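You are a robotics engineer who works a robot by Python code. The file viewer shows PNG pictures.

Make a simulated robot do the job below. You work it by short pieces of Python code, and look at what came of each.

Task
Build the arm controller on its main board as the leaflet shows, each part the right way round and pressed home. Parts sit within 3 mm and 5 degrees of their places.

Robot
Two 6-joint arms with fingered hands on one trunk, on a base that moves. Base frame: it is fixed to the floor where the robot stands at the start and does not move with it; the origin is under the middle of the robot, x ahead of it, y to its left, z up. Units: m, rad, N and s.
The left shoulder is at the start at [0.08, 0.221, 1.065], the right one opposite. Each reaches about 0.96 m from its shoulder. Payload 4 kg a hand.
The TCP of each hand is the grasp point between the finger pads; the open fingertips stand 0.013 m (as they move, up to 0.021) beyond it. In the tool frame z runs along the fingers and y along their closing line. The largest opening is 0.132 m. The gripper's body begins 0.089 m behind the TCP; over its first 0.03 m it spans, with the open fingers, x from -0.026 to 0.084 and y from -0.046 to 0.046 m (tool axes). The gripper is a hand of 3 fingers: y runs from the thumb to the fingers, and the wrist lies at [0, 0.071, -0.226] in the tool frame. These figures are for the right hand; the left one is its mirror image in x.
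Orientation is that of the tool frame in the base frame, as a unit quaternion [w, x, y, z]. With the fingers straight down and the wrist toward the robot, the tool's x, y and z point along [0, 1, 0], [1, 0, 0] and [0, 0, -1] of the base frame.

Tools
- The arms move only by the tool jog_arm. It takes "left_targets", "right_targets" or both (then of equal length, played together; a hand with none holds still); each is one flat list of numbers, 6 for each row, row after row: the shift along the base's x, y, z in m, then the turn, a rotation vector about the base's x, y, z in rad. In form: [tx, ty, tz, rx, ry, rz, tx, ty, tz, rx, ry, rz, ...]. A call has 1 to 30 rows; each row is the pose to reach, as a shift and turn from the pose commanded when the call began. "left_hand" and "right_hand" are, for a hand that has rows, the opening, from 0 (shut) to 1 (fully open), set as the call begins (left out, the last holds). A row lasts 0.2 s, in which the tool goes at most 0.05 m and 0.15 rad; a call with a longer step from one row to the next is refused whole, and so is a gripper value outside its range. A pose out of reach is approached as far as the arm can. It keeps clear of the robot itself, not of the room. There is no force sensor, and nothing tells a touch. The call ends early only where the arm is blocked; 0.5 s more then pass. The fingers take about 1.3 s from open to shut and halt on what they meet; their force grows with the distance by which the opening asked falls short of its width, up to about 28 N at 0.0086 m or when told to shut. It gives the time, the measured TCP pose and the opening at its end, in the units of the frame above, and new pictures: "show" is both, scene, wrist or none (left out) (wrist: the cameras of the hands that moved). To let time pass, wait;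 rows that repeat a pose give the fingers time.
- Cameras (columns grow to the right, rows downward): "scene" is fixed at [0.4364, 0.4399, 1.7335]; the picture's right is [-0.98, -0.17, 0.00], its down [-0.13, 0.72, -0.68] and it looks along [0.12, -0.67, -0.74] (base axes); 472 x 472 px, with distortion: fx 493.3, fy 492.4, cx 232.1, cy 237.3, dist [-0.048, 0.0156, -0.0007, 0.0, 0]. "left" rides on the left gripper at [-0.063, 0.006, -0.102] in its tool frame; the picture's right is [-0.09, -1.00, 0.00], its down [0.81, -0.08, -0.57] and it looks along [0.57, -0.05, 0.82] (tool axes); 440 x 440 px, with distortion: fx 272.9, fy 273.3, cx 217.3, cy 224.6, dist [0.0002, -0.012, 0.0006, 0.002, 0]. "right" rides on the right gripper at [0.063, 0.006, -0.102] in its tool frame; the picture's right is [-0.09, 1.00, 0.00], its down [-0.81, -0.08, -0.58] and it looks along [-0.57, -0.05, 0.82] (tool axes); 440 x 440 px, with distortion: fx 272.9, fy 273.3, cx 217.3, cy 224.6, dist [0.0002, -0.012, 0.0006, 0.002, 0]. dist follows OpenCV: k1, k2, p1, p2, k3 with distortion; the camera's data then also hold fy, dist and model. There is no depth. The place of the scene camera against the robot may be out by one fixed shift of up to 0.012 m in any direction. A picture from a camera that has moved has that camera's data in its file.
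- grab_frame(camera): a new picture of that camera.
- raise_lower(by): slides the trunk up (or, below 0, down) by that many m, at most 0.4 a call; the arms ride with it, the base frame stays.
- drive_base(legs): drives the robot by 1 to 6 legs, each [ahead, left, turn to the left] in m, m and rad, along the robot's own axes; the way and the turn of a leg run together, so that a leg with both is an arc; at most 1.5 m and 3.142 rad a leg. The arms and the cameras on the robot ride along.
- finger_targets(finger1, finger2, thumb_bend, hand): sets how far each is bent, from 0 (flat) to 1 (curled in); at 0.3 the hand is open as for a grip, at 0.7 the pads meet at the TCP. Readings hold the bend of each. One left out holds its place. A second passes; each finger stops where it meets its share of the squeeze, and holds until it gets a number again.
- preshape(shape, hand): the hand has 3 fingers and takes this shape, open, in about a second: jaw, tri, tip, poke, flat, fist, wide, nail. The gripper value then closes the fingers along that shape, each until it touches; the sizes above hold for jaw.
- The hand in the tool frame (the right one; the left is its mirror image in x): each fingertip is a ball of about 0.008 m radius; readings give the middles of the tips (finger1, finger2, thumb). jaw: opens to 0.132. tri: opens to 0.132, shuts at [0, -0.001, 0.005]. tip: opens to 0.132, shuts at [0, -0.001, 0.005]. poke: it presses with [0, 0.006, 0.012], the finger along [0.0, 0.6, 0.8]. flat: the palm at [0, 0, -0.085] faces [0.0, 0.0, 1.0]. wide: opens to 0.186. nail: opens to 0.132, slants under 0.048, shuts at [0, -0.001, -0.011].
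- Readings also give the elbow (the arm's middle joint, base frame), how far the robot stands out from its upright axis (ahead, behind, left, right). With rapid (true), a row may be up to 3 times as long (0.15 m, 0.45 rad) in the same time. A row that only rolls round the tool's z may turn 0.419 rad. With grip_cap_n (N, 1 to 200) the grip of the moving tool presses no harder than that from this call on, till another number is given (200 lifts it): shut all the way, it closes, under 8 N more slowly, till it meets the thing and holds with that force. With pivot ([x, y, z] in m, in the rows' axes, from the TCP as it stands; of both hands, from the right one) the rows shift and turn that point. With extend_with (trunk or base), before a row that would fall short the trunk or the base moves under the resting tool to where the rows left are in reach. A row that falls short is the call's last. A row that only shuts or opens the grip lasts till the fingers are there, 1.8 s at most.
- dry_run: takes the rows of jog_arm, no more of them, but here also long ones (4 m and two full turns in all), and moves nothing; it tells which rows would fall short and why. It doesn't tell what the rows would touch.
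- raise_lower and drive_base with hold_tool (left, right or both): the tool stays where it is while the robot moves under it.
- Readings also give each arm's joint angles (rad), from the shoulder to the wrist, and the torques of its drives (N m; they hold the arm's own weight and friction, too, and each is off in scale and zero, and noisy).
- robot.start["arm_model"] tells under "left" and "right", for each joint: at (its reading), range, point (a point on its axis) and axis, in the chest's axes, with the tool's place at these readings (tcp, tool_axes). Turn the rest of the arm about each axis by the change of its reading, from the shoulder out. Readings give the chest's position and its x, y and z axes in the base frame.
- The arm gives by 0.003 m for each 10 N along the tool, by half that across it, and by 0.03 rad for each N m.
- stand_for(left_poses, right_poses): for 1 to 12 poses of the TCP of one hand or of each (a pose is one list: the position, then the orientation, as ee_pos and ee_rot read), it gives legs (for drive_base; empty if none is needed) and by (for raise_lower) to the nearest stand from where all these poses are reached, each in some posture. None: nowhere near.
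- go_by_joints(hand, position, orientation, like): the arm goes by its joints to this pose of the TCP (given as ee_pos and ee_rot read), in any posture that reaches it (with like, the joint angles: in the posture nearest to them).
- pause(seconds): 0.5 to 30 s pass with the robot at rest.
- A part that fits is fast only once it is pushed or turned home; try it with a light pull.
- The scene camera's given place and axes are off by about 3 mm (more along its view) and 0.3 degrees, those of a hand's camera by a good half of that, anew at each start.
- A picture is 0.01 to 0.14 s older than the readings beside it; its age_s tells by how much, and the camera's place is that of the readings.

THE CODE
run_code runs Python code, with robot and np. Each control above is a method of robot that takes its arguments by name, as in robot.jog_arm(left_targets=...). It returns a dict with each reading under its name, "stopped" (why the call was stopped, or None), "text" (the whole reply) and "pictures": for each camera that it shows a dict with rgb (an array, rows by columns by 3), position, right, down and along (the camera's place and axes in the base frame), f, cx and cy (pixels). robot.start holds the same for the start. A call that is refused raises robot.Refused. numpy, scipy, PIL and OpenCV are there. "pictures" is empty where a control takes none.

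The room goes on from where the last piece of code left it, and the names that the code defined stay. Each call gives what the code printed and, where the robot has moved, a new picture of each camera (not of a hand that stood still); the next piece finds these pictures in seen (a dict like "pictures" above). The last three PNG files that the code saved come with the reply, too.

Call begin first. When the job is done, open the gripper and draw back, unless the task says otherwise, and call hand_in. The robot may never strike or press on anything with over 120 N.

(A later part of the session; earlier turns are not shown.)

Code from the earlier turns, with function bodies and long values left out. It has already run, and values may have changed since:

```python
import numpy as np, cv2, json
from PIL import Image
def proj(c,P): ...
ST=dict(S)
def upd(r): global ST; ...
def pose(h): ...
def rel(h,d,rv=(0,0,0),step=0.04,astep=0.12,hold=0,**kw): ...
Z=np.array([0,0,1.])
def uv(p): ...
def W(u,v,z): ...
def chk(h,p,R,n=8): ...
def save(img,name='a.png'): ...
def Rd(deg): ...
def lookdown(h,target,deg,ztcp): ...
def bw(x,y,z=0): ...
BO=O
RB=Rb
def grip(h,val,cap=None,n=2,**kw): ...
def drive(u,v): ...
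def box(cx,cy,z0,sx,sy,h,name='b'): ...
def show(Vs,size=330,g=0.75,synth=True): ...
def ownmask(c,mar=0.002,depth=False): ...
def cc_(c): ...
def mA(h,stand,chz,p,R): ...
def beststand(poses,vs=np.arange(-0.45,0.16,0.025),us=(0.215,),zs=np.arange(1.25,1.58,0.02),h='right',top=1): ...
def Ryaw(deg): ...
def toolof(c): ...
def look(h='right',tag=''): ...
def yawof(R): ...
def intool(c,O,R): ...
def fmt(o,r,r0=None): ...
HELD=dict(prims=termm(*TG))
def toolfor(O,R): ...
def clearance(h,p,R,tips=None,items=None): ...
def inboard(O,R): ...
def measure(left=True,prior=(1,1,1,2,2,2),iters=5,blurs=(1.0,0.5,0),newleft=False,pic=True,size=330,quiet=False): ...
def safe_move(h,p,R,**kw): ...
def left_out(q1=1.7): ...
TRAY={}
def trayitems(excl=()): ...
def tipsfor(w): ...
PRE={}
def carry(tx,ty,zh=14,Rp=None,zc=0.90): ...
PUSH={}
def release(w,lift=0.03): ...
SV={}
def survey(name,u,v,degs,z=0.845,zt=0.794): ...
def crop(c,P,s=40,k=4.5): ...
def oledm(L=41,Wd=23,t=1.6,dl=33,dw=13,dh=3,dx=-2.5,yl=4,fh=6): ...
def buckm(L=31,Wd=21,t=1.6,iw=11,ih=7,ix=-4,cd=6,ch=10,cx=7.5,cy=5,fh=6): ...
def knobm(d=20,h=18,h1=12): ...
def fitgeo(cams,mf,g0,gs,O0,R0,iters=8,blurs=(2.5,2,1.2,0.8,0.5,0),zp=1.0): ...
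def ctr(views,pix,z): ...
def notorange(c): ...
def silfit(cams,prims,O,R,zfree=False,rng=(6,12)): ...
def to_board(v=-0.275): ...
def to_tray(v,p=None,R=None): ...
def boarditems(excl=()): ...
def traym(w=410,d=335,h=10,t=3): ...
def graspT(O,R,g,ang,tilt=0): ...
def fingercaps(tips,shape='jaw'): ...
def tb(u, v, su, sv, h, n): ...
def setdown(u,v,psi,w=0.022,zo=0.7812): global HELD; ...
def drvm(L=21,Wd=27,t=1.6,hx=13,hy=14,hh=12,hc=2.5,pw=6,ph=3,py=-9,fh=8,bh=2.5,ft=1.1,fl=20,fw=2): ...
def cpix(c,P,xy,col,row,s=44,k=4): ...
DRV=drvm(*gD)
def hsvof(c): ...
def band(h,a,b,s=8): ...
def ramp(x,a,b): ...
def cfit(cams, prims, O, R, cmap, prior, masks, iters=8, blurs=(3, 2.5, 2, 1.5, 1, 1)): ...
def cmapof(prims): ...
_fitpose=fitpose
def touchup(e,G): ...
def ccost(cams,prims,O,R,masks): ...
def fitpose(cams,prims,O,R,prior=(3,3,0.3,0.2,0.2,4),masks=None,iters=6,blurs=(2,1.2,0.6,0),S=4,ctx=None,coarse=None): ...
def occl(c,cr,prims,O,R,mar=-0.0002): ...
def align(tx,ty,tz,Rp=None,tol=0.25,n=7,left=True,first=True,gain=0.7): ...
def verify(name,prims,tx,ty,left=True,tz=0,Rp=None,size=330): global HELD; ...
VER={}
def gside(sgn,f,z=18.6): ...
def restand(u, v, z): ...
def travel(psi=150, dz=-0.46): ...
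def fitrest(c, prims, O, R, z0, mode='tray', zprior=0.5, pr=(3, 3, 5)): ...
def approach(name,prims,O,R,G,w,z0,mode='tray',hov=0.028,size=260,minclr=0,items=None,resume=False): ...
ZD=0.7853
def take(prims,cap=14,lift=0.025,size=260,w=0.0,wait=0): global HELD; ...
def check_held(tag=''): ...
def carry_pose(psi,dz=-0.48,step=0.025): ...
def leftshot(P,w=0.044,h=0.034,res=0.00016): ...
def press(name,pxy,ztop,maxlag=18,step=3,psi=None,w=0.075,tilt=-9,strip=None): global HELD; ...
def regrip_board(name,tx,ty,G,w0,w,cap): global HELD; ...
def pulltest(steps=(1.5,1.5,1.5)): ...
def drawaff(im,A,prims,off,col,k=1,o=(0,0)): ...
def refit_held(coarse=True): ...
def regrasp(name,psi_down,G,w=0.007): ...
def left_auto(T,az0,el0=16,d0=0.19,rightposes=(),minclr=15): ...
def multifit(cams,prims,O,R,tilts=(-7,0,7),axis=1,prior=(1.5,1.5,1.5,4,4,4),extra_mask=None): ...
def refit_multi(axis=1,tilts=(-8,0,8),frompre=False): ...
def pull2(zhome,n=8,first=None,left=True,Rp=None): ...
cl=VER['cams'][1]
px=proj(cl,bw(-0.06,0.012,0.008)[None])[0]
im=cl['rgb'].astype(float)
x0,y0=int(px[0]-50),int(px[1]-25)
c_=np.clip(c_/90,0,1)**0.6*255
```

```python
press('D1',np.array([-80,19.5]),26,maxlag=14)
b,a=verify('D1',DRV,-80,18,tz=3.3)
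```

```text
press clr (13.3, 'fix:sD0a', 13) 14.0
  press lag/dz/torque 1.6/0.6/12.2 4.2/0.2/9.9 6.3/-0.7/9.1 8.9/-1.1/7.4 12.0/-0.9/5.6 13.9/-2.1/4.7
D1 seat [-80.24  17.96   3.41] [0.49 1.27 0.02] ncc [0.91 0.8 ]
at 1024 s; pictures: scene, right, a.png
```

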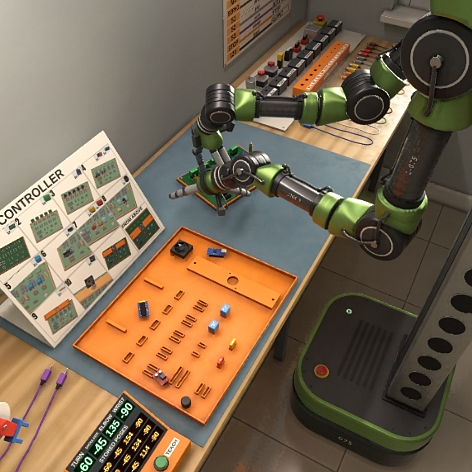

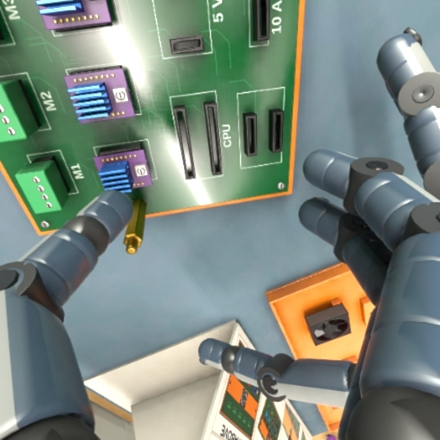

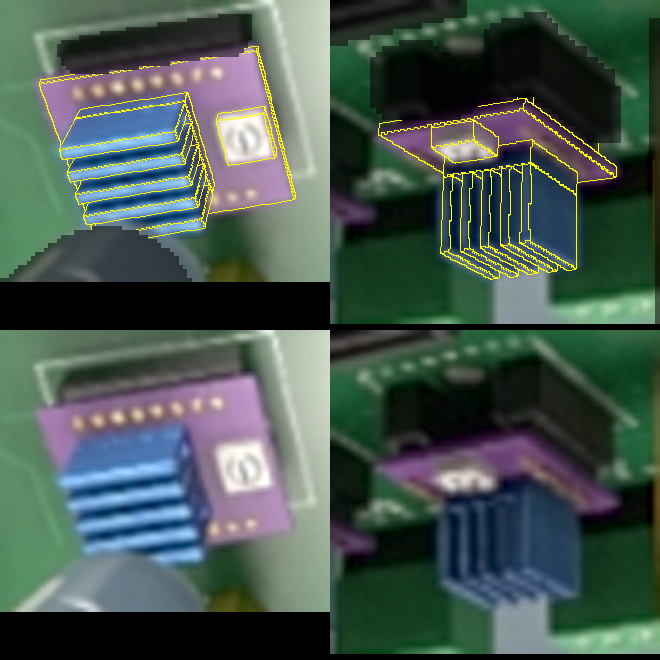

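```python
p,Rr=pose('right'); safe_move('right',np.r_[p[:2],0.90],Rr); left_out(); travel(150)
print(beststand([lookdown('right',W(0.683,-0.146,0.794),d,0.85) for d in (120,160,200)],vs=np.arange(-0.3,0.1,0.05),zs=[1.42,1.5],top=4))
```

```text
[array([0.34 , 0.215, 0.05 , 1.5  ]), array([ 0.319,  0.215, -0.3  ,  1.5  ]), array([ 0.301,  0.215, -0.   ,  1.5  ]), array([ 0.266,  0.215, -0.25 ,  1.5  ])]
at 1035 s; pictures: scene, right, left
```

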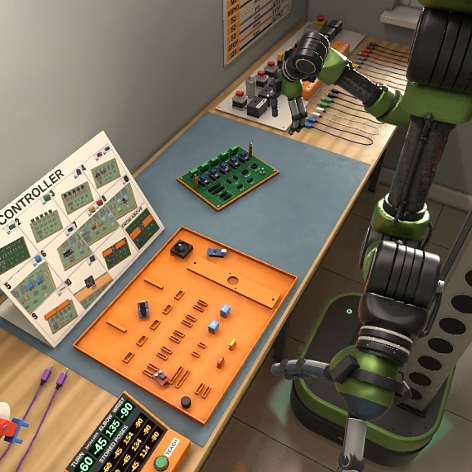

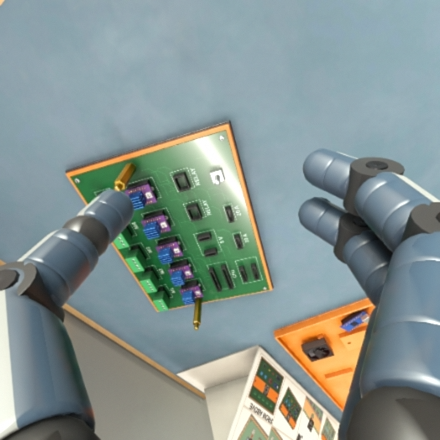

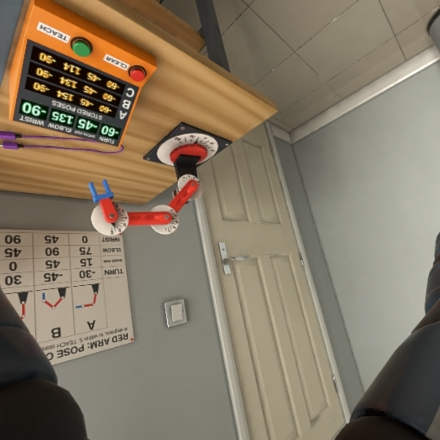

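```python
restand(0.215,-0.2,1.5)
if ST['right_shape']!='jaw': upd(robot.preshape(shape='jaw',hand='right'))
grip('right',0.075/0.132,n=2)
p,Rr=lookdown('right',W(0.683,-0.146,0.794),150,0.90); safe_move('right',p,Rr)
SV['nano']=[]; survey('nano',0.683,-0.146,(120,150,180,205),z=0.838)
save(np.hstack([crop(c,W(0.683,-0.146,0.794),s=65,k=2.6) for c in SV['nano']]))
```

```text
base (array([ 0.2149, -0.199 ]), -0.318)
skip nano 205 0.01
at 1046 s; pictures: scene, right, left, a.png
```

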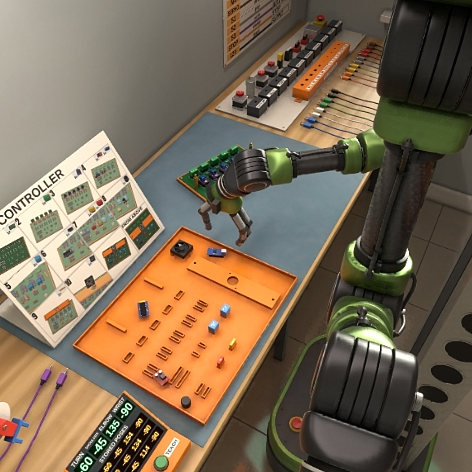

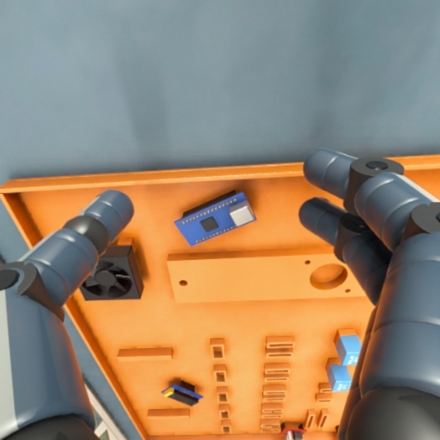

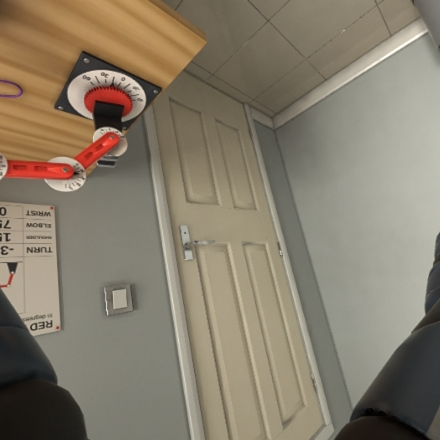

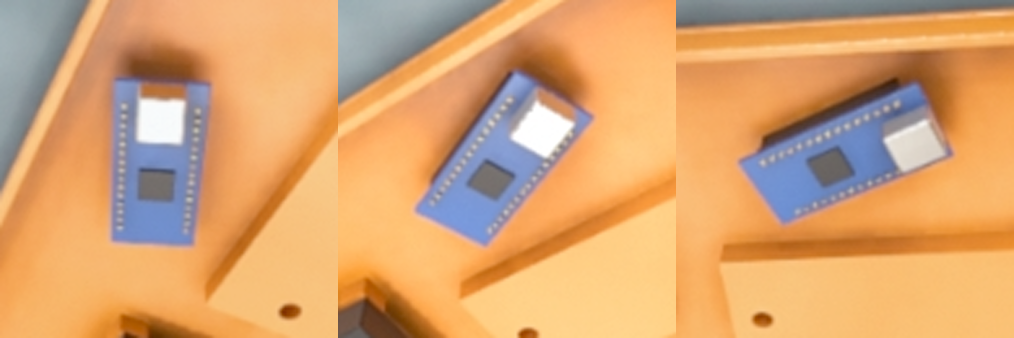

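```python
def nanom(L=48,Wd=22,t=1.5,ul=11,uw=10,uh=6,ux=-18,cw=9,ch=1.3,cx=4,fh=8.3):
    z=7.5+t
    return [box(0,0,7.5,L,Wd,t,'pcb'),box(ux,0,z,ul,uw,uh,'usb'),box(cx,0,z,cw,cw,ch,'chip'),box(0,8.6,7.5-fh,37.6,2.1,fh,'f1'),box(0,-8.6,7.5-fh,37.6,2.1,fh,'f2')]
cs=SV['nano']
c=cs[0]; 
O0,R0,xc,_=cfit(cs,nanom(),W(0.683,-0.146,ZD),Ryaw(115),{'notorange':['pcb','usb','chip','f1','f2']},(5,5,0.05,.2,.2,10),[ownmask(c,0.0012) for c in cs],iters=10)
print(uv(O0),yawof(R0))
gN,O,R,Vs=fitgeo(cs,nanom,(48,22,1.5,11,10,6,-18,9,1.3,4,8.3),(3,2,.3,2,2,2,2,1.5,.5,3,1.5),O0,R0,iters=10,zp=0.5)
save(show(Vs,420))
```

```text
[ 0.6839 -0.1486  0.7853] 111.78983390175036
[ 0.6841 -0.1485  0.7848] 111.4 [ 48.2   21.94   1.26  11.33  10.44   7.36 -18.23   8.74   1.61   4.06   8.87] shifts 0.9
at 1046 s; pictures: a.png
```

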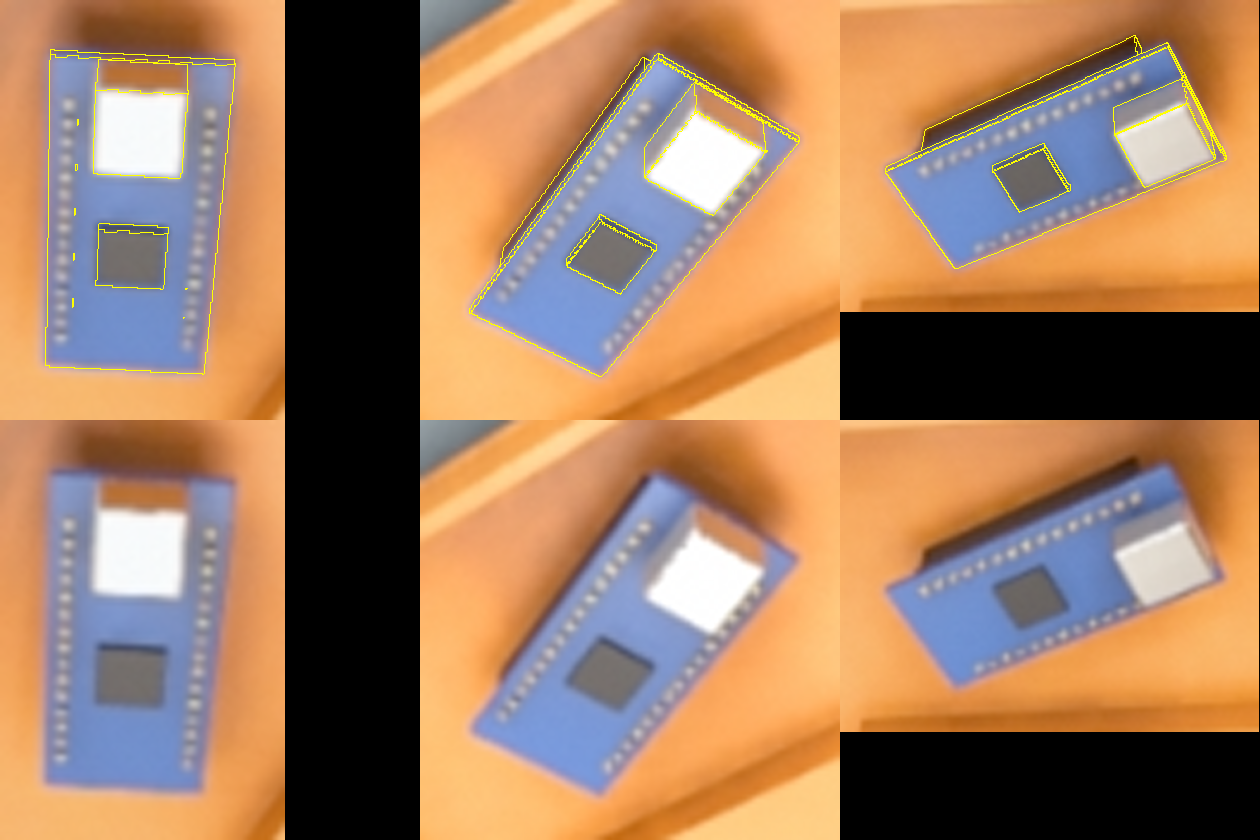

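```python
NANO=nanom(*gN); TRAY['nano']=(NANO,O,R)
def evalgrasp(name,G,w,wh,tx,ty,tz=3.3,Rp=None,vs=np.arange(-0.6,0.26,0.05)):
    prims,O,R=TRAY[name]; pg,Rg=graspT(O,R,*G)
    it=trayitems([name])
    print(G,'tray psi %.0f'%(yawof(Rg)%360),clearance('right',pg,Rg,tips=tipsfor(w),items=it),beststand([(pg,Rg),(pg+Z*0.06,Rg)],vs,zs=[1.42,1.5]))
    pb,Rb=graspT(bw(tx/1e3,ty/1e3,tz/1e3),RB if Rp is None else RB@Rp,*G)
    print('    board psi %.0f'%(yawof(Rb)%360),clearance('right',pb,Rb,tips=tipsfor(wh)),clearance('right',pb,Rb,tips=tipsfor(w)),beststand([(pb,Rb),(pb+Z*0.06,Rb)],vs,zs=[1.42,1.5]))
evalgrasp('nano',((0,0,10),180,-2),0.054,0.048,-72,-28)
evalgrasp('nano',((0,0,10),90,-2),0.028,0.022,-72,-28)
evalgrasp('nano',((0,0,10),-90,-2),0.028,0.022,-72,-28)
print(TRAY['tray'][0][:5])
```

```text
((0, 0, 10), 180, -2) tray psi 201 (-7.7, 'tray:wall', 0) [array([0.823, 0.215, 0.25 , 1.5  ])]
    board psi 71 (2.4, 'fix:pcb', 13) (0.8, 'fix:sbucka', 13) [array([0.441, 0.215, 0.15 , 1.42 ])]
((0, 0, 10), 90, -2) tray psi 111 (-5.0, 'tray:wall', 10) [array([0.843, 0.215, 0.25 , 1.5  ])]
    board psi 341 (-3.3, 'D1:fin0', 1) (-5.7, 'D1:fin0', 1) [array([-0.051,  0.215, -0.35 ,  1.42 ])]
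((0, 0, 10), -90, -2) tray psi 291 (-8.0, 'tray:wall', 5) [array([ 0.58 ,  0.215, -0.35 ,  1.42 ])]
    board psi 161 (1.0, 'fix:soledb', 3) (-0.6, 'fix:soledb', 9) [array([ 0.72 ,  0.215, -0.4  ,  1.42 ])]
[{'poly': array([[-0.209 ,  0.1665],
       [ 0.209 ,  0.1665],
       [ 0.209 ,  0.1695],
       [-0.209 ,  0.1695]]), 'z0': 0.0, 'z1': 0.0135, 'name': 'wall', 'g': 1}, {'poly': array([[-0.209 , -0.1695],
       [ 0.209 , -0.1695],
       [ 0.209 , -0.1665],
       [-0.209 , -0.1665]]), 'z0': 0.0, 'z1': 0.0135, 'name': 'wall', 'g': 1}, {'poly': array([[ 0.206 , -0.1665],
       [ 0.209 , -0.1665],
       [ 0.209 ,  0.1665],
       [ 0.206 ,  0.1665]]), 'z0': 0.0, 'z1': 0.0135, 'name': 'wall', 'g': 1}, {'poly': array([[-0.209 , -0.1665],
       [-0.206 , -0.1665],
       [-0.206 ,  0.1665],
       [-0.209 ,  0.1665]]), 'z0': 0.0, 'z1': 0.0135, 'name': 'wall', 'g': 1}, {'poly': array([[ 0.0303, -0.0214],
       [ 0.0373, -0.0214],
       [ 0.0373,  0.0036],
       [ 0.0303,  0.0036]]), 'z0': 0.0, 'z1': 0.0075, 'name': 'hD', 'g': 1}]
at 1046 s; pictures: none, as the robot has not moved
```

```python
prims,O,R=TRAY['nano']; it=trayitems(['nano'])
for gx in (6,9,11):
    print(gx,[(t,clearance('right',*graspT(O,R,(gx,0.8,10),90,t),tips=tipsfor(0.0255),items=it)) for t in (-14,-7,0,7,14)])
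for ps in (250,270,291,320,341,20,40,55):
    pg,Rg=graspT(O,R,(0,0,10),ps-111.4+90,0); print(ps,chk('right',pg,Rg),beststand([(pg,Rg)],np.arange(-0.6,0.26,0.05),zs=[1.42,1.5]))
```

```text
6 [(-14, (-6.5, 'tray:wall', 10)), (-7, (-3.5, 'tray:wall', 10)), (0, (-1.7, 'tray:wall', 10)), (7, (-1.6, 'tray:floor', 3)), (14, (-3.6, 'bridge:br', 5))]
9 [(-14, (-5.4, 'tray:wall', 10)), (-7, (-2.8, 'tray:wall', 10)), (0, (-0.7, 'tray:wall', 10)), (7, (-1.6, 'tray:floor', 3)), (14, (-4.4, 'bridge:br', 5))]
11 [(-14, (-4.8, 'tray:wall', 10)), (-7, (-2.2, 'tray:wall', 10)), (0, (-0.8, 'bridge:br', 8)), (7, (-2.0, 'bridge:br', 5)), (14, (-4.8, 'bridge:br', 5))]
250 (-1.13, array([-0.5 ,  0.14,  0.  ,  1.21,  0.58, -0.88, -4.13])) [array([ 0.983,  0.215, -0.1  ,  1.5  ])]
270 (-1.5, array([-0.47,  0.2 ,  0.  ,  1.13,  0.71, -1.09, -4.5 ])) [array([ 0.873,  0.215, -0.3  ,  1.42 ])]
291 (-1.82, array([-0.45,  0.29,  0.  ,  1.02,  0.73, -1.31, -4.82])) [array([ 0.67 ,  0.215, -0.2  ,  1.5  ])]
320 (-2.23, array([-0.47,  0.42,  0.  ,  0.82,  0.63, -1.56, -5.23])) [array([ 0.452,  0.215, -0.2  ,  1.5  ])]
341 (-2.53, array([-0.49,  0.52,  0.  ,  0.65,  0.5 , -1.67, -5.54])) [array([ 0.301,  0.215, -0.2  ,  1.5  ])]
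20 (-9, None) [array([0.176, 0.215, 0.25 , 1.5  ])]
40 (-9, None) [array([0.296, 0.215, 0.25 , 1.5  ])]
55 (0.25, array([-0.65,  0.7 ,  0.  ,  0.32, -0.2 , -1.69, -0.26])) [array([0.414, 0.215, 0.25 , 1.5  ])]
at 1046 s; pictures: none, as the robot has not moved
```

```python
for t in (-5,-2,0,3):
    print(t,clearance('right',*graspT(O,R,(0,0,10),0,t),tips=tipsfor(0.053),items=it), clearance('right',*graspT(O,R,(0,0,10),0,t),tips=tipsfor(0.053),items=[i for i in it if i[0]!='tray']) if isinstance(it[0],tuple) else None)
pg,Rg=graspT(O,R,(0,0,10),0,0); pb,Rb=graspT(bw(-0.072,-0.028,0.0033),RB,(0,0,10),0,0)
print(clearance('right',pb,Rb,tips=tipsfor(0.053)))
for z in (1.25,1.3,1.35,1.42):
    print(z,'tray',[round(mA('right',(0.215,v),z,pg,Rg),2) for v in np.arange(-0.45,0.16,0.1)],'board',[round(mA('right',(0.215,v),z,pb,Rb),2) for v in np.arange(-0.45,0.16,0.1)])
print(robot.start['arm_model']['right'])
```

```text
-5 (-1.6, 'tray:floor', 13) (5.3, 'fan:fan', 6)
-2 (-0.8, 'tray:floor', 13) (2.8, 'fan:fan', 6)
0 (-0.0, 'tray:floor', 3) (1.7, 'fan:fan', 6)
3 (-1.6, 'tray:floor', 3) (-0.5, 'fan:fan', 6)
(3.0, 'fix:pcb', 4)
1.25 tray [-9, -0.33, -0.53, -0.66, -0.72, -0.7, -0.6] board [0.56, 0.44, 0.32, 0.21, 0.11, 0.04, 0.02]
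1.3 tray [-9, -0.18, -0.4, -0.53, -0.59, -0.57, -0.48] board [0.62, 0.55, 0.43, 0.31, 0.21, 0.14, 0.12]
1.35 tray [-9, 0.03, -0.26, -0.39, -0.45, -0.44, -0.36] board [0.69, 0.67, 0.54, 0.42, 0.31, 0.24, 0.24]
1.42 tray [-9, -9, -0.02, -0.18, -0.24, -0.24, -0.17] board [np.float64(0.66), 0.84, 0.7, 0.57, 0.47, 0.41, np.float64(0.24)]
{'at': [0.10786, 1.38946, 0.0, 2.3178, 0.07261, 1.88199, -0.06056], 'range': [[-1.8675, 1.8675], [-1.15192, 2.16421], [0.0, 0.0], [0.03491, 2.56563], [-2.86234, 2.86234], [-2.00713, 2.00713], [-3.00197, 3.00197]], 'point': [[0.0768, -0.221, 0.1039], [0.0771, -0.221, 0.0003], [0.1872, -0.2329, -0.0197], [0.4507, -0.2615, -0.029], [0.4239, -0.2586, 0.0837], [0.2995, -0.2452, 0.2797], [0.2547, -0.2452, 0.2258]], 'axis': [[0.0027, 0.0002, -1.0], [-0.1077, -0.9942, -0.0005], [0.0, 0.0, 0.0], [-0.1077, -0.9942, -0.0005], [-0.5351, 0.0576, 0.8428], [-0.0467, -0.9982, 0.0385], [-0.6392, 0.0002, -0.7691]], 'slides': [False, False, False, False, False, False, False], 'tcp': [0.2298, -0.2452, 0.0537], 'tool_axes': [[0.0001, 1.0, 0.0002], [1.0, -0.0001, 0.0047], [0.0047, 0.0002, -1.0]]}
at 1046 s; pictures: none, as the robot has not moved
```

```python
pg,Rg=graspT(O,R,(0,0,10.6),0,0)
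for z in (1.42,1.48,1.54):
    for u in (0.215,0.15,0.08,0.0):
        print(z,u,[float(round(min(mA('right',(u,v),z,pg+Z*dz,Rg) for dz in (0,0.05)),2)) for v in np.arange(-0.35,0.26,0.1)])
```

```text
1.42 0.215 [-9.0, -0.2, -0.34, -0.39, -0.38, -0.31, -0.19]
1.42 0.15 [-9.0, -9.0, -0.22, -0.3, -0.3, -0.24, -0.13]
1.42 0.08 [-9.0, -9.0, -9.0, -9.0, -0.15, -0.1, -9.0]
1.42 0.0 [-9.0, -9.0, -9.0, -9.0, -9.0, -9.0, -9.0]
1.48 0.215 [-9.0, -9.0, -0.15, -0.21, -0.21, -0.15, -0.04]
1.48 0.15 [-9.0, -9.0, -9.0, -0.1, -0.12, -0.06, 0.04]
1.48 0.08 [-9.0, -9.0, -9.0, -9.0, -9.0, -9.0, -9.0]
1.48 0.0 [-9.0, -9.0, -9.0, -9.0, -9.0, -9.0, -9.0]
1.54 0.215 [-9.0, -9.0, -9.0, -0.01, -0.02, 0.04, 0.15]
1.54 0.15 [-9.0, -9.0, -9.0, -9.0, -9.0, -9.0, -9.0]
1.54 0.08 [-9.0, -9.0, -9.0, -9.0, -9.0, -9.0, -9.0]
1.54 0.0 [-9.0, -9.0, -9.0, -9.0, -9.0, -9.0, -9.0]
at 1046 s; pictures: none, as the robot has not moved
```

```python
GN0=((1.1,5.9,10.6),169.5,0)
pg,Rg=graspT(O,R,*GN0); print(yawof(Rg)%360,chk('right',pg,Rg))
for nm in ('tray','bridge','fan'):
    print(nm,clearance('right',pg,Rg,tips=tipsfor(0.054),items=[i for i in it if i[0]==nm]))
tr=[i for i in it if i[0]=='tray'][0]; print(clearance('right',pg,Rg,tips=tipsfor(0.054),items=[(tr[0],[p for p in tr[1] if p['name']!='floor'])+tuple(tr[2:])]))
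for v in (-0.15,-0.2,-0.275,-0.35):
    print(v,[float(round(min(mA('right',(0.215,v),1.5,W(0.62,-0.255,z),Rd(ps)) for z in (0.79,0.86)),2)) for ps in (80,90,97,105,190,197,205)])
```

```text
190.94622465040544 (0.59, array([-0.68,  0.13,  0.  ,  1.23, -0.45, -0.77, -2.41]))
tray (0.6, 'tray:floor', 3)
bridge (14.6, 'bridge:br', 10)
fan (9.9, 'fan:fan', 10)
(3.6, 'tray:wall', 0)
-0.15 [0.03, 0.11, 0.18, 0.26, 0.14, -0.06, 0.01]
-0.2 [-0.02, 0.06, 0.12, 0.19, 0.33, 0.15, -0.08]
-0.275 [-0.05, 0.02, 0.07, 0.13, 0.55, 0.38, 0.18]
-0.35 [-0.03, 0.03, 0.07, 0.13, 0.7, 0.55, 0.37]
at 1046 s; pictures: none, as the robot has not moved
```

```python
rel('right',[0,0,0.03])
for w in (0.075,0.054,0.047,0.043,0.028,0.022):
    r=grip('right',w/0.132,n=4); print(w,r['right_grip_width'],r['right_fingertips'])
```

```text
0.075 0.075 [[0.0117, 0.045, 0.0048], [-0.0118, 0.0453, 0.0051], [0.0, -0.0474, 0.004]]
0.054 0.0538 [[0.0132, 0.0352, 0.0054], [-0.0123, 0.0348, 0.0046], [0.0007, -0.0364, 0.0044]]
0.047 0.047 [[0.0121, 0.032, 0.0051], [-0.0119, 0.0326, 0.0046], [0.0, -0.0321, 0.0038]]
0.043 0.0426 [[0.0126, 0.0288, 0.0056], [-0.0122, 0.0293, 0.0052], [-0.001, -0.03, 0.0044]]
0.028 0.0272 [[0.0124, 0.0219, 0.0048], [-0.0116, 0.0227, 0.0044], [0.0, -0.0231, 0.0031]]
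0.022 0.0224 [[0.0121, 0.0191, 0.0058], [-0.0118, 0.0188, 0.0051], [0.0002, -0.0201, 0.0047]]
at 1055 s; pictures: scene, right
```

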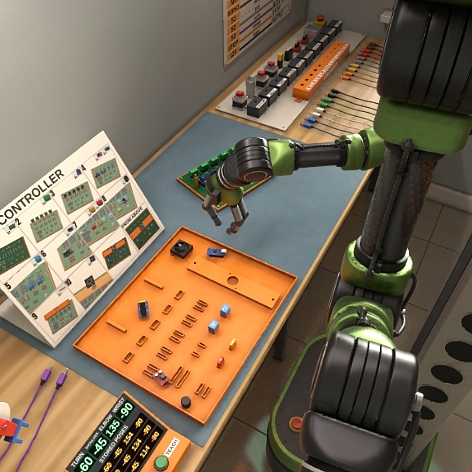

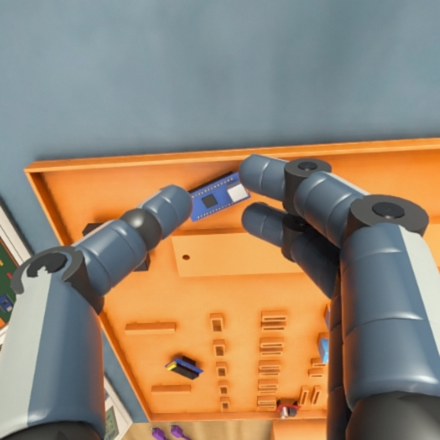

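```python
GN0=((1.1,5.9,11.2),169.5,-2)
prims,O,R=TRAY['nano']
def nofloor(items): return [(i[0],[p for p in i[1] if p['name']!='floor'])+tuple(i[2:]) for i in items]
e=approach('nano',prims,O,R,GN0,0.054,0.785,'tray',items=nofloor(trayitems(['nano'])),size=330)
```

```text
hover shift [-1.3 -0.8  0. ] -0.2 fine [-0.1 -0.4  0.   0.   0.  -0.3]
clr (3.0, 'tray:wall', 0)
grasp err (tool) [-0.75 -0.16  3.86] at [ 0.684  -0.1485  0.7851] 111.1 fine [-0.1 -0.6  0.1  0.   0.  -0.3]
grasp err (tool) [-0.2   0.05 -0.51] at [ 0.6839 -0.1482  0.7851] 111.1 fine [-0.1 -0.6  0.1  0.   0.  -0.4]
at 1060 s; pictures: scene, right, a.png
```

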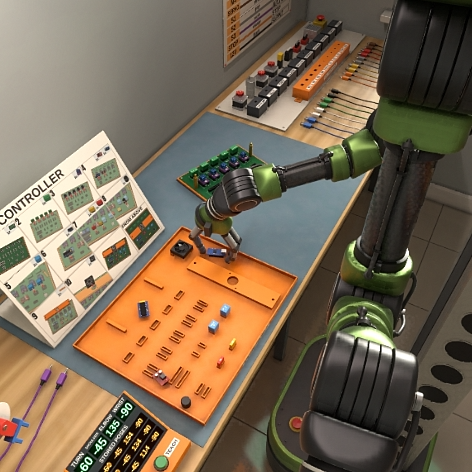

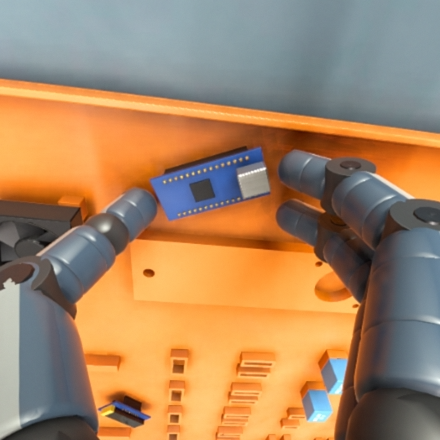

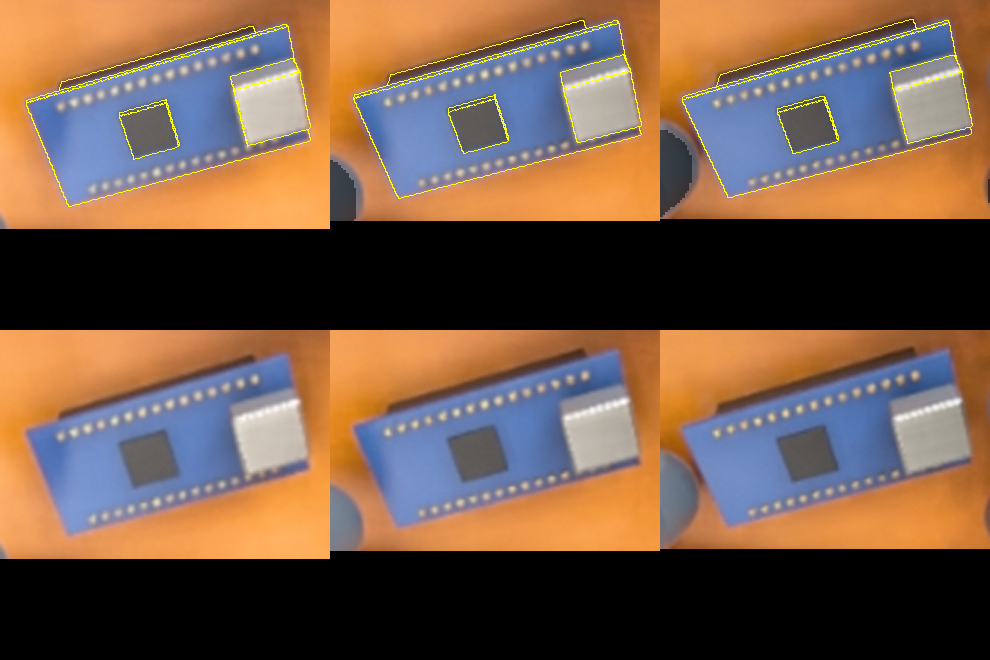

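```python
take(prims,cap=10,lift=0.006,w=0.043,wait=2,size=330)
```

```text
w 0.0436 0.043 tips [[0.0128, 0.031, 0.006], [-0.0119, 0.0296, 0.0054], [0.0003, -0.0309, 0.0044]] before o [ 5.78 -0.8  15.2 ] after o [ 8.93  0.73 15.75] rot [ 0.28 12.01 -1.12]
after wait [ 0.2  0.1 -0.2  0.1 -0.3 -0.2] 0.0433 [[0.0128, 0.031, 0.006], [-0.0119, 0.0296, 0.0054], [0.0003, -0.0309, 0.0044]]
at 1065 s; pictures: scene, right, a.png
```

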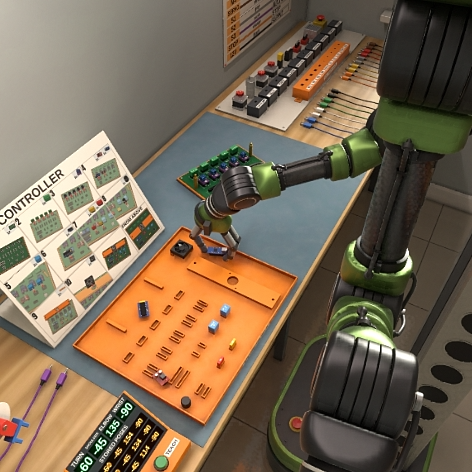

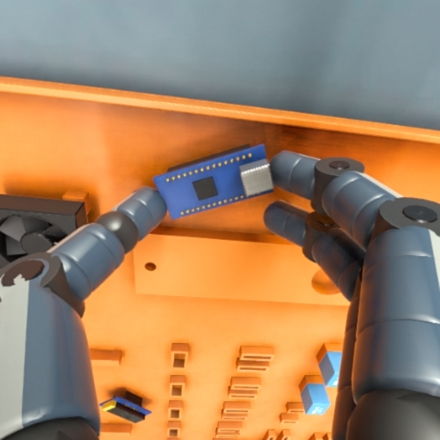

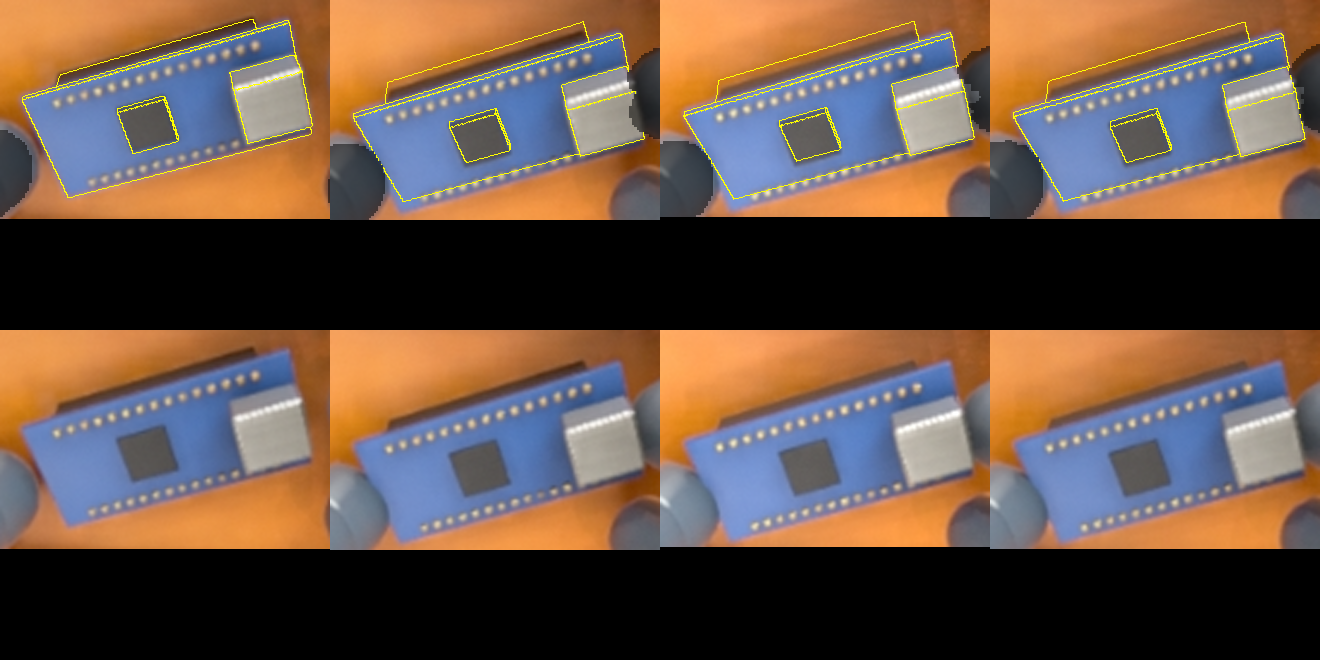

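```python
_refit_held0=refit_held
COARSE=[False]
def refit_held(coarse=None): return _refit_held0(COARSE[0] if coarse is None else coarse)
HELD['o'],HELD['r']=PRE['o'],PRE['r']; x,Vs=refit_held(); x,Vs=refit_held(); print(fmt(HELD['o'],HELD['r'],PRE['r']))
rel('right',[0,0,0.07],step=0.01); x,V2=refit_held(); print(np.round(x,1),ST['right_grip_width'])
p,Rr=pose('right'); safe_move('right',W(0.62,-0.2,0.875),Rd(150),step=0.02,astep=0.08)
drive(0.215,-0.275); x,V3=refit_held(); print(np.round(x,1),ST['right_grip_width'],uv(pose('right')[0]))
save(show(Vs+V2+V3,330))
```

```text
o [ 6.69  0.77 15.45] rot [-0.76  1.02 -0.8 ]
[ 0.1  0.2 -0.1  1.1 -0.3 -0. ] 0.0433
base (array([ 0.2158, -0.2726]), -0.324)
[-0.2  0.2 -0.2  1.4  0.4  0.6] 0.0435 [ 0.6214 -0.2742  0.8748]
at 1071 s; pictures: scene, right, left, a.png
```

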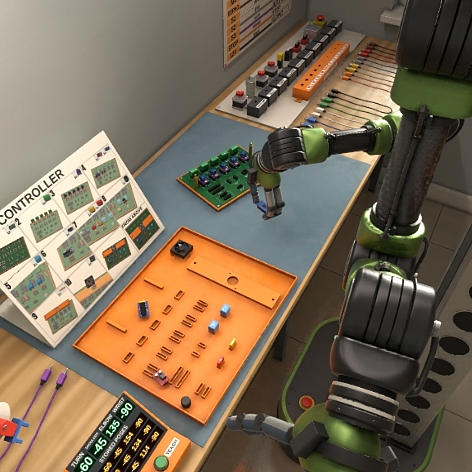

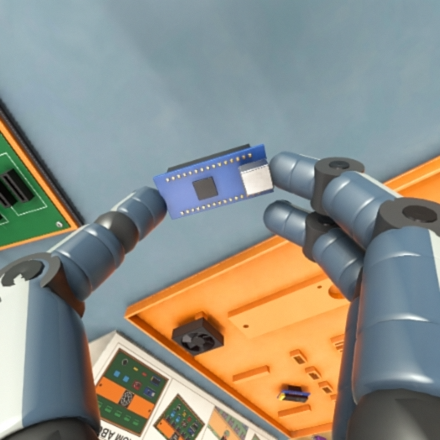

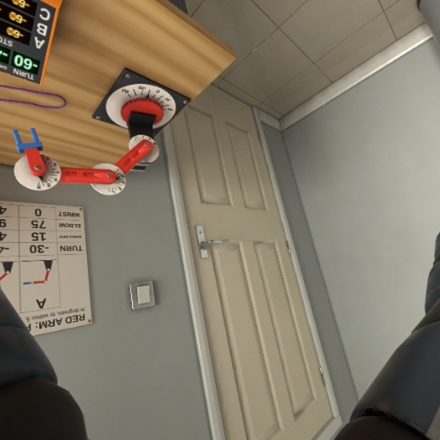

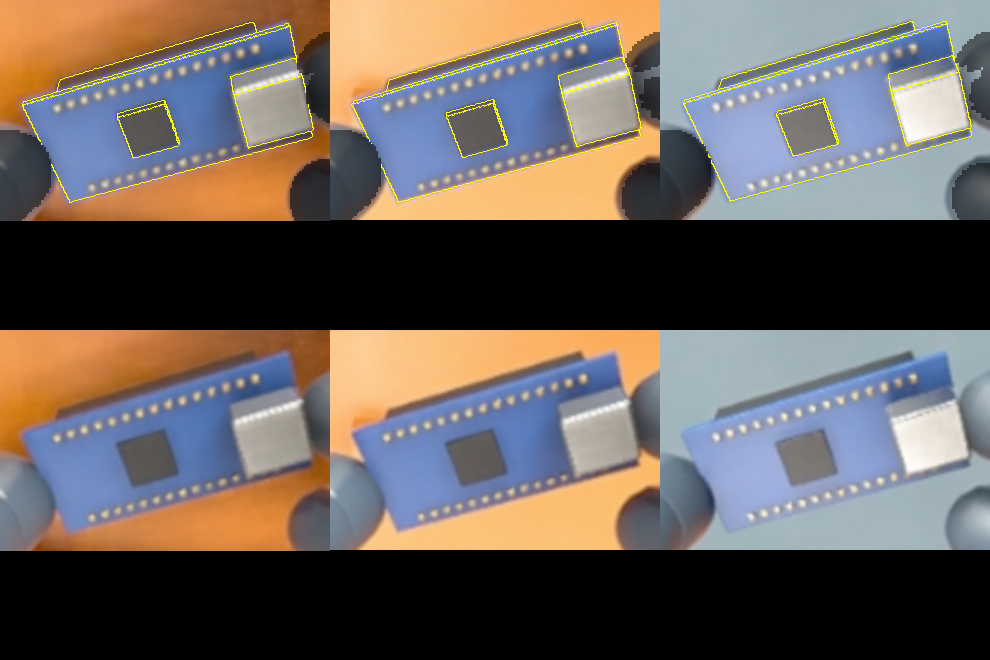

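```python
Rp=Rd(100)@HELD['r']; pt,Rt=toolfor(W(0.62,-0.255,0.783),Ryaw(yawof(Rp)))
print(clearance('right',pt,Rt,tips=tipsfor(0.056),items=[i for i in boarditems() if i[0]!='fix']+nofloor(trayitems([]))),clearance('right',pt+Z*0.003,Rt,tips=tipsfor(0.056)))
setdown(0.62,-0.255,100,w=0.056,zo=0.7822)
prims,O,R=TRAY['nano']
def fitmat(c,prims,O,R,z0,pr=(3,3,5)):
    O=np.r_[O[:2],z0]
    O2,R2,x,sd,Vs=_fitpose([c],prims,O,R,(pr[0],pr[1],0.5,.2,.2,pr[2]),[occl(c,c,prims,O,R)],9,(2,1.5,1,0.8,0.5,0),4); return O2,R2,x,Vs
_fitrest0=fitrest
def fitrest(c,prims,O,R,z0,mode='tray',zprior=0.5,pr=(3,3,5)):
    if mode=='edge': return fitmat(c,prims,O,R,z0,pr)
    return _fitrest0(c,prims,O,R,z0,mode,zprior,pr)
c=look(); O,R,x,Vs=fitrest(c,prims,O,R,0.783,'edge'); print(uv(O),yawof(R),np.round(x,1)); TRAY['nano']=(prims,O,R); save(show(Vs,400))
```

```text
(16.3, 'tray:wall', 6) (4.0, 'fix:mat', 8)
setdown [np.float64(7.3), np.float64(3.3), np.float64(1.8), np.float64(0.8)]
[ 0.6207 -0.2563  0.7812] 20.824145403037065 [ 0.3 -1.4 -1.8  0.   0.  -1.2]
at 1080 s; pictures: scene, right, a.png
```

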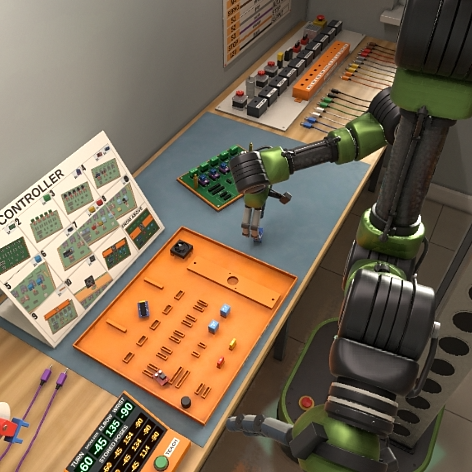

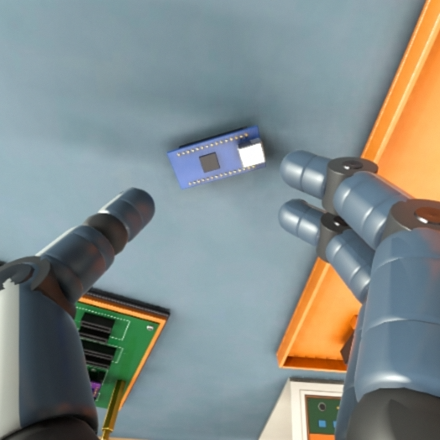

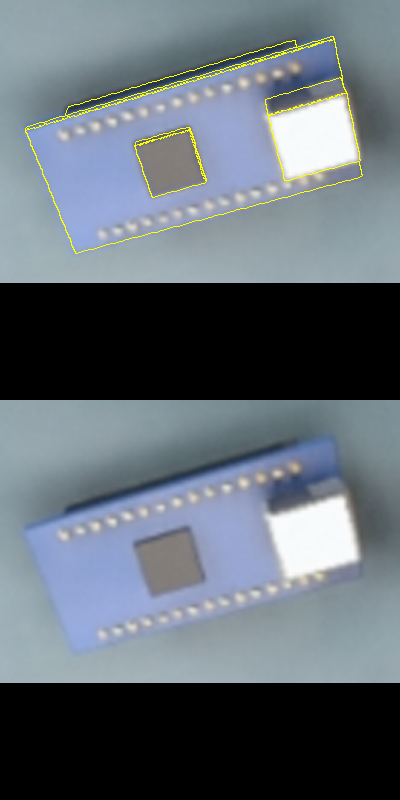

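```python
def fitmat(c,prims,O,R,z0,pr=(3,3,5)):
    O=np.r_[O[:2],z0]
    O2,R2,x,sd,Vs=_fitpose([c],prims,O,R,(pr[0],pr[1],0.12,.2,.2,pr[2]),[occl(c,c,prims,O,R)],9,(2,1.5,1,0.8,0.5,0),4); return O2,R2,x,Vs
O,R,x,Vs=fitrest(c,prims,O,R,0.7828,'edge'); print(uv(O),np.round(x,1))
GN=((0,0,9.6),-90,0)
rel('right',[0,0,0.03])
e=approach('nano',prims,O,R,GN,0.029,0.7828,'edge',items=nofloor(trayitems(['nano'])),size=330)
```

```text
[ 0.6203 -0.2564  0.7825] [-0.4  0.  -0.3  0.   0.  -0.1]
hover shift [-2.  -0.7 -0.2] 0.6 fine [-2.1 -0.1 -0.2  0.   0.   0.6]
clr (59.0, 'tray:wall', 11)
grasp err (tool) [ 0.09 -0.16  2.63] at [ 0.6184 -0.2573  0.7824] 21.0 fine [-0.8  0.6 -0.4  0.   0.   0. ]
grasp err (tool) [-0.48 -0.59 -0.21] at [ 0.6178 -0.2564  0.7826] 21.1 fine [-0.4  1.1 -0.2  0.   0.   0.1]
at 1088 s; pictures: scene, right, a.png
```

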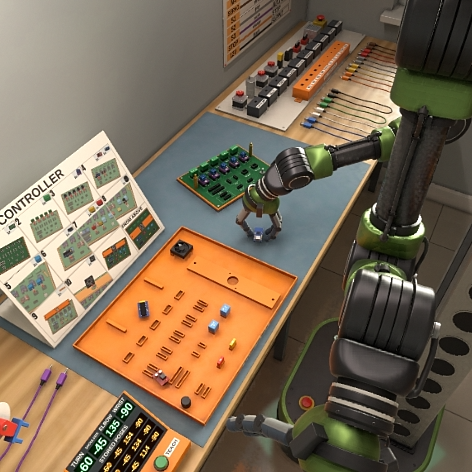

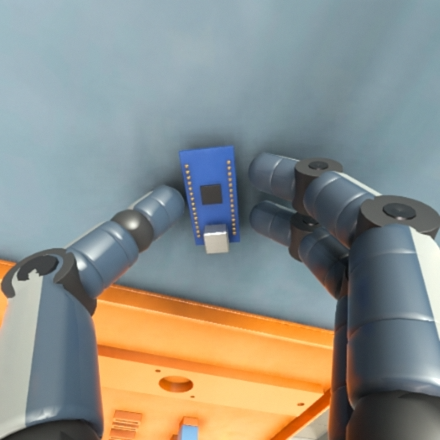

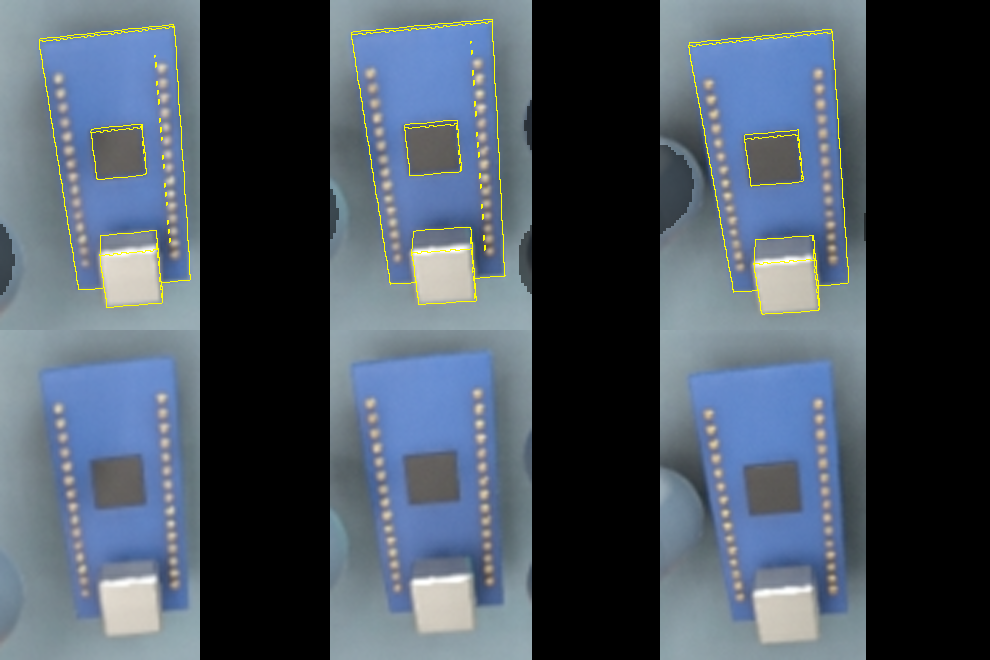

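```python
z0=pose('right')[0][2]
r=rel('right',[0,0,-0.001],step=0.002,hold=2); print((pose('right')[0][2]-z0)*1000,r['right_joint torques'])
c=look(); O,R,x,Vs=fitrest(c,prims,*TRAY['nano'][1:],0.7826,'edge'); PRE['o'],PRE['r']=intool(c,O,R); PRE['Vs']=Vs
take(prims,cap=10,lift=0.006,w=0.017,wait=2,size=330)
```

```text
-0.19999999999997797 [0.22, 5.55, -0.6, 5.17, -0.1, 0.61, -0.04]
w 0.0214 0.0217 tips [[0.0125, 0.0173, 0.0059], [-0.012, 0.0179, 0.0046], [0.0, -0.0174, 0.0034]] before o [-0.52 -0.7  13.67] after o [-2.2   1.27 14.94] rot [ 1.05 -2.85 -0.62]
after wait [ 0.4  0.3 -0.6 -0.1  0.2 -0.5] 0.0212 [[0.0125, 0.0173, 0.0059], [-0.0122, 0.0168, 0.0056], [0.0, -0.0174, 0.0031]]
at 1093 s; pictures: scene, right, a.png
```

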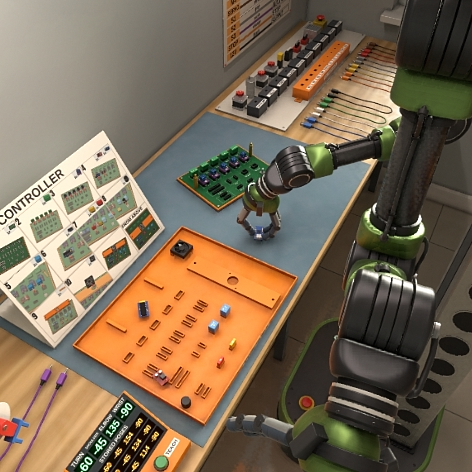

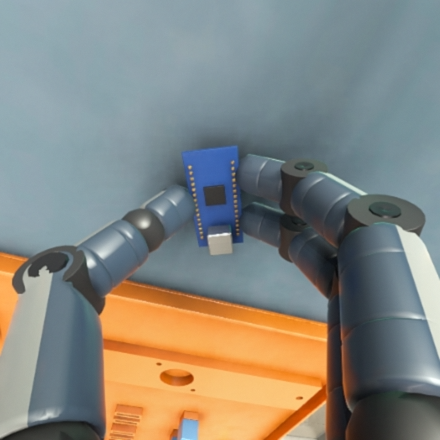

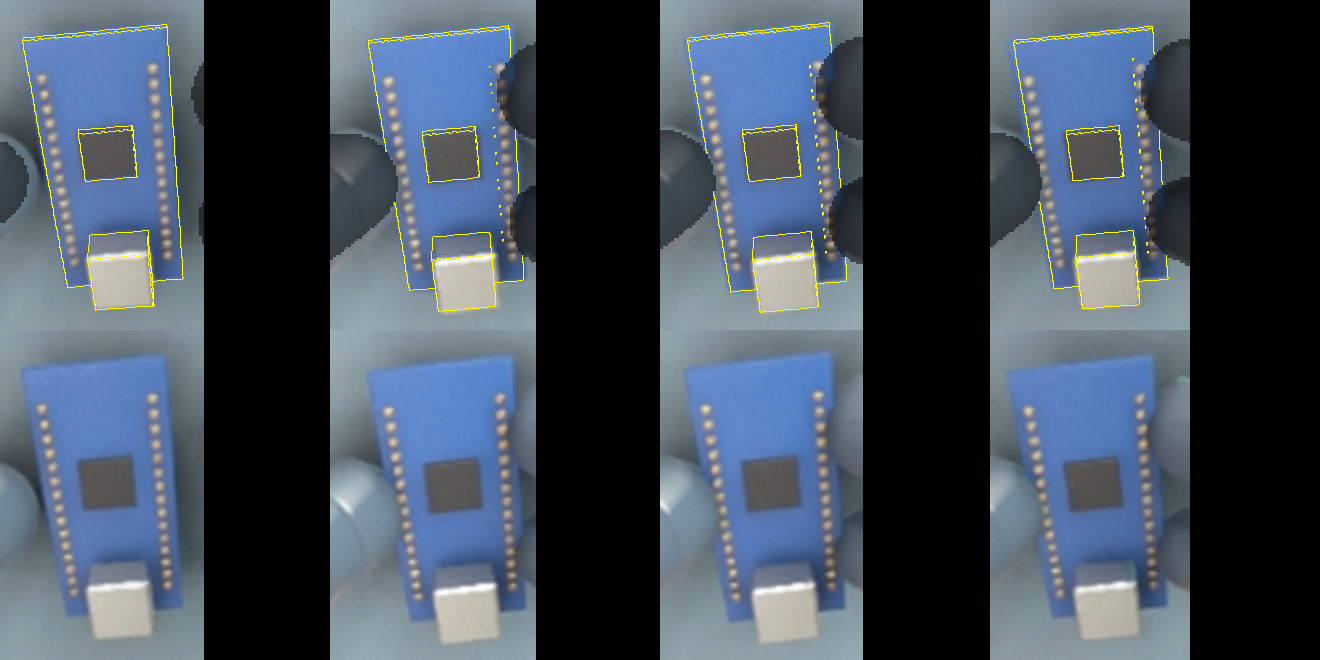

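```python
rel('right',[0,0,0.05],step=0.01); p,Rr=pose('right'); safe_move('right',np.r_[p[:2],0.97],Rd(165),step=0.02,astep=0.08)
restand(0.215,-0.275,1.42); x,Vs=refit_held(); print(np.round(x,1))
carry(-72,-28,zh=17)
pz,Rz=toolfor(bw(-0.072,-0.028,0.003),RB)
left_auto(bw(-0.072,-0.028,0.012),25,18,0.2,rightposes=[(pz,Rz)])
x,Vs=refit_held(coarse=False); print(np.round(x,1))
```

```text
[-0.4 -0.7  1.1 -1.3  0.9  0.3]
right clr at home (-3.8, 'fix:scpua', 5) margin 0.56
left view 25 18 0.2
left clr (28.6, 'fix:mat', 3) [np.float64(59.6), np.float64(60.9)]
[0.1 0.1 0.3 2.  0.6 1. ]
at 1110 s; pictures: scene, right, left
```

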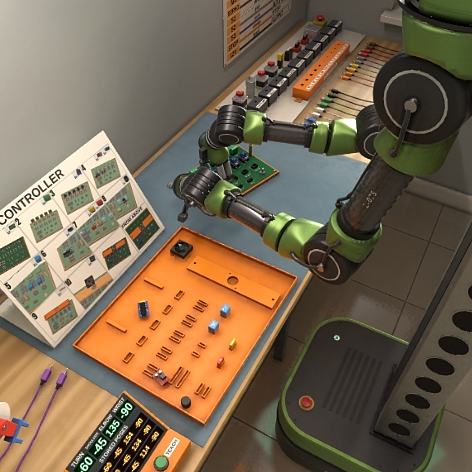

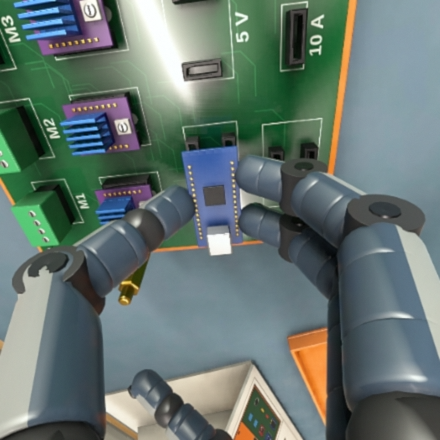

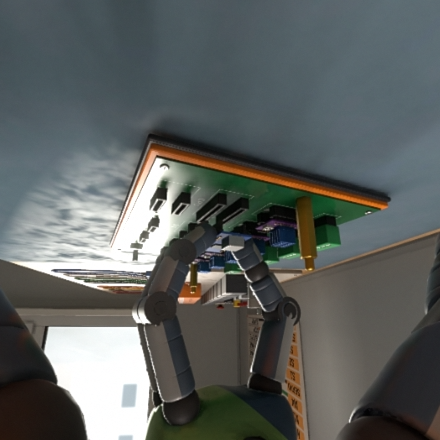

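```python
_fitpose_hl=fitpose
def fitpose(cams,prims,O,R,prior=(3,3,0.3,0.2,0.2,4),masks=None,iters=6,blurs=(2,1.2,0.6,0),S=4,ctx=None,coarse=None):
    return _fitpose_hl(cams,prims,O,R,prior,masks,iters,blurs,S,ctx,False if (coarse is None and not COARSE[0]) else coarse)
crr,O,R=measure(True,prior=(1.5,1.5,1.5,3,3,3),iters=8,blurs=(1.5,1.0,0.7,0.5,0),newleft=True,size=420)
```

```text
part [-73.4  -28.24  19.01] [-0.11 -0.28  0.21] tcp [-72.57 -27.5   32.4 ] slip [-0.3 -0.6  0.8 -2.  -0.1 -0.7] ncc [0.87 0.1 ] w 0.0212
at 1110 s; pictures: a.png
```

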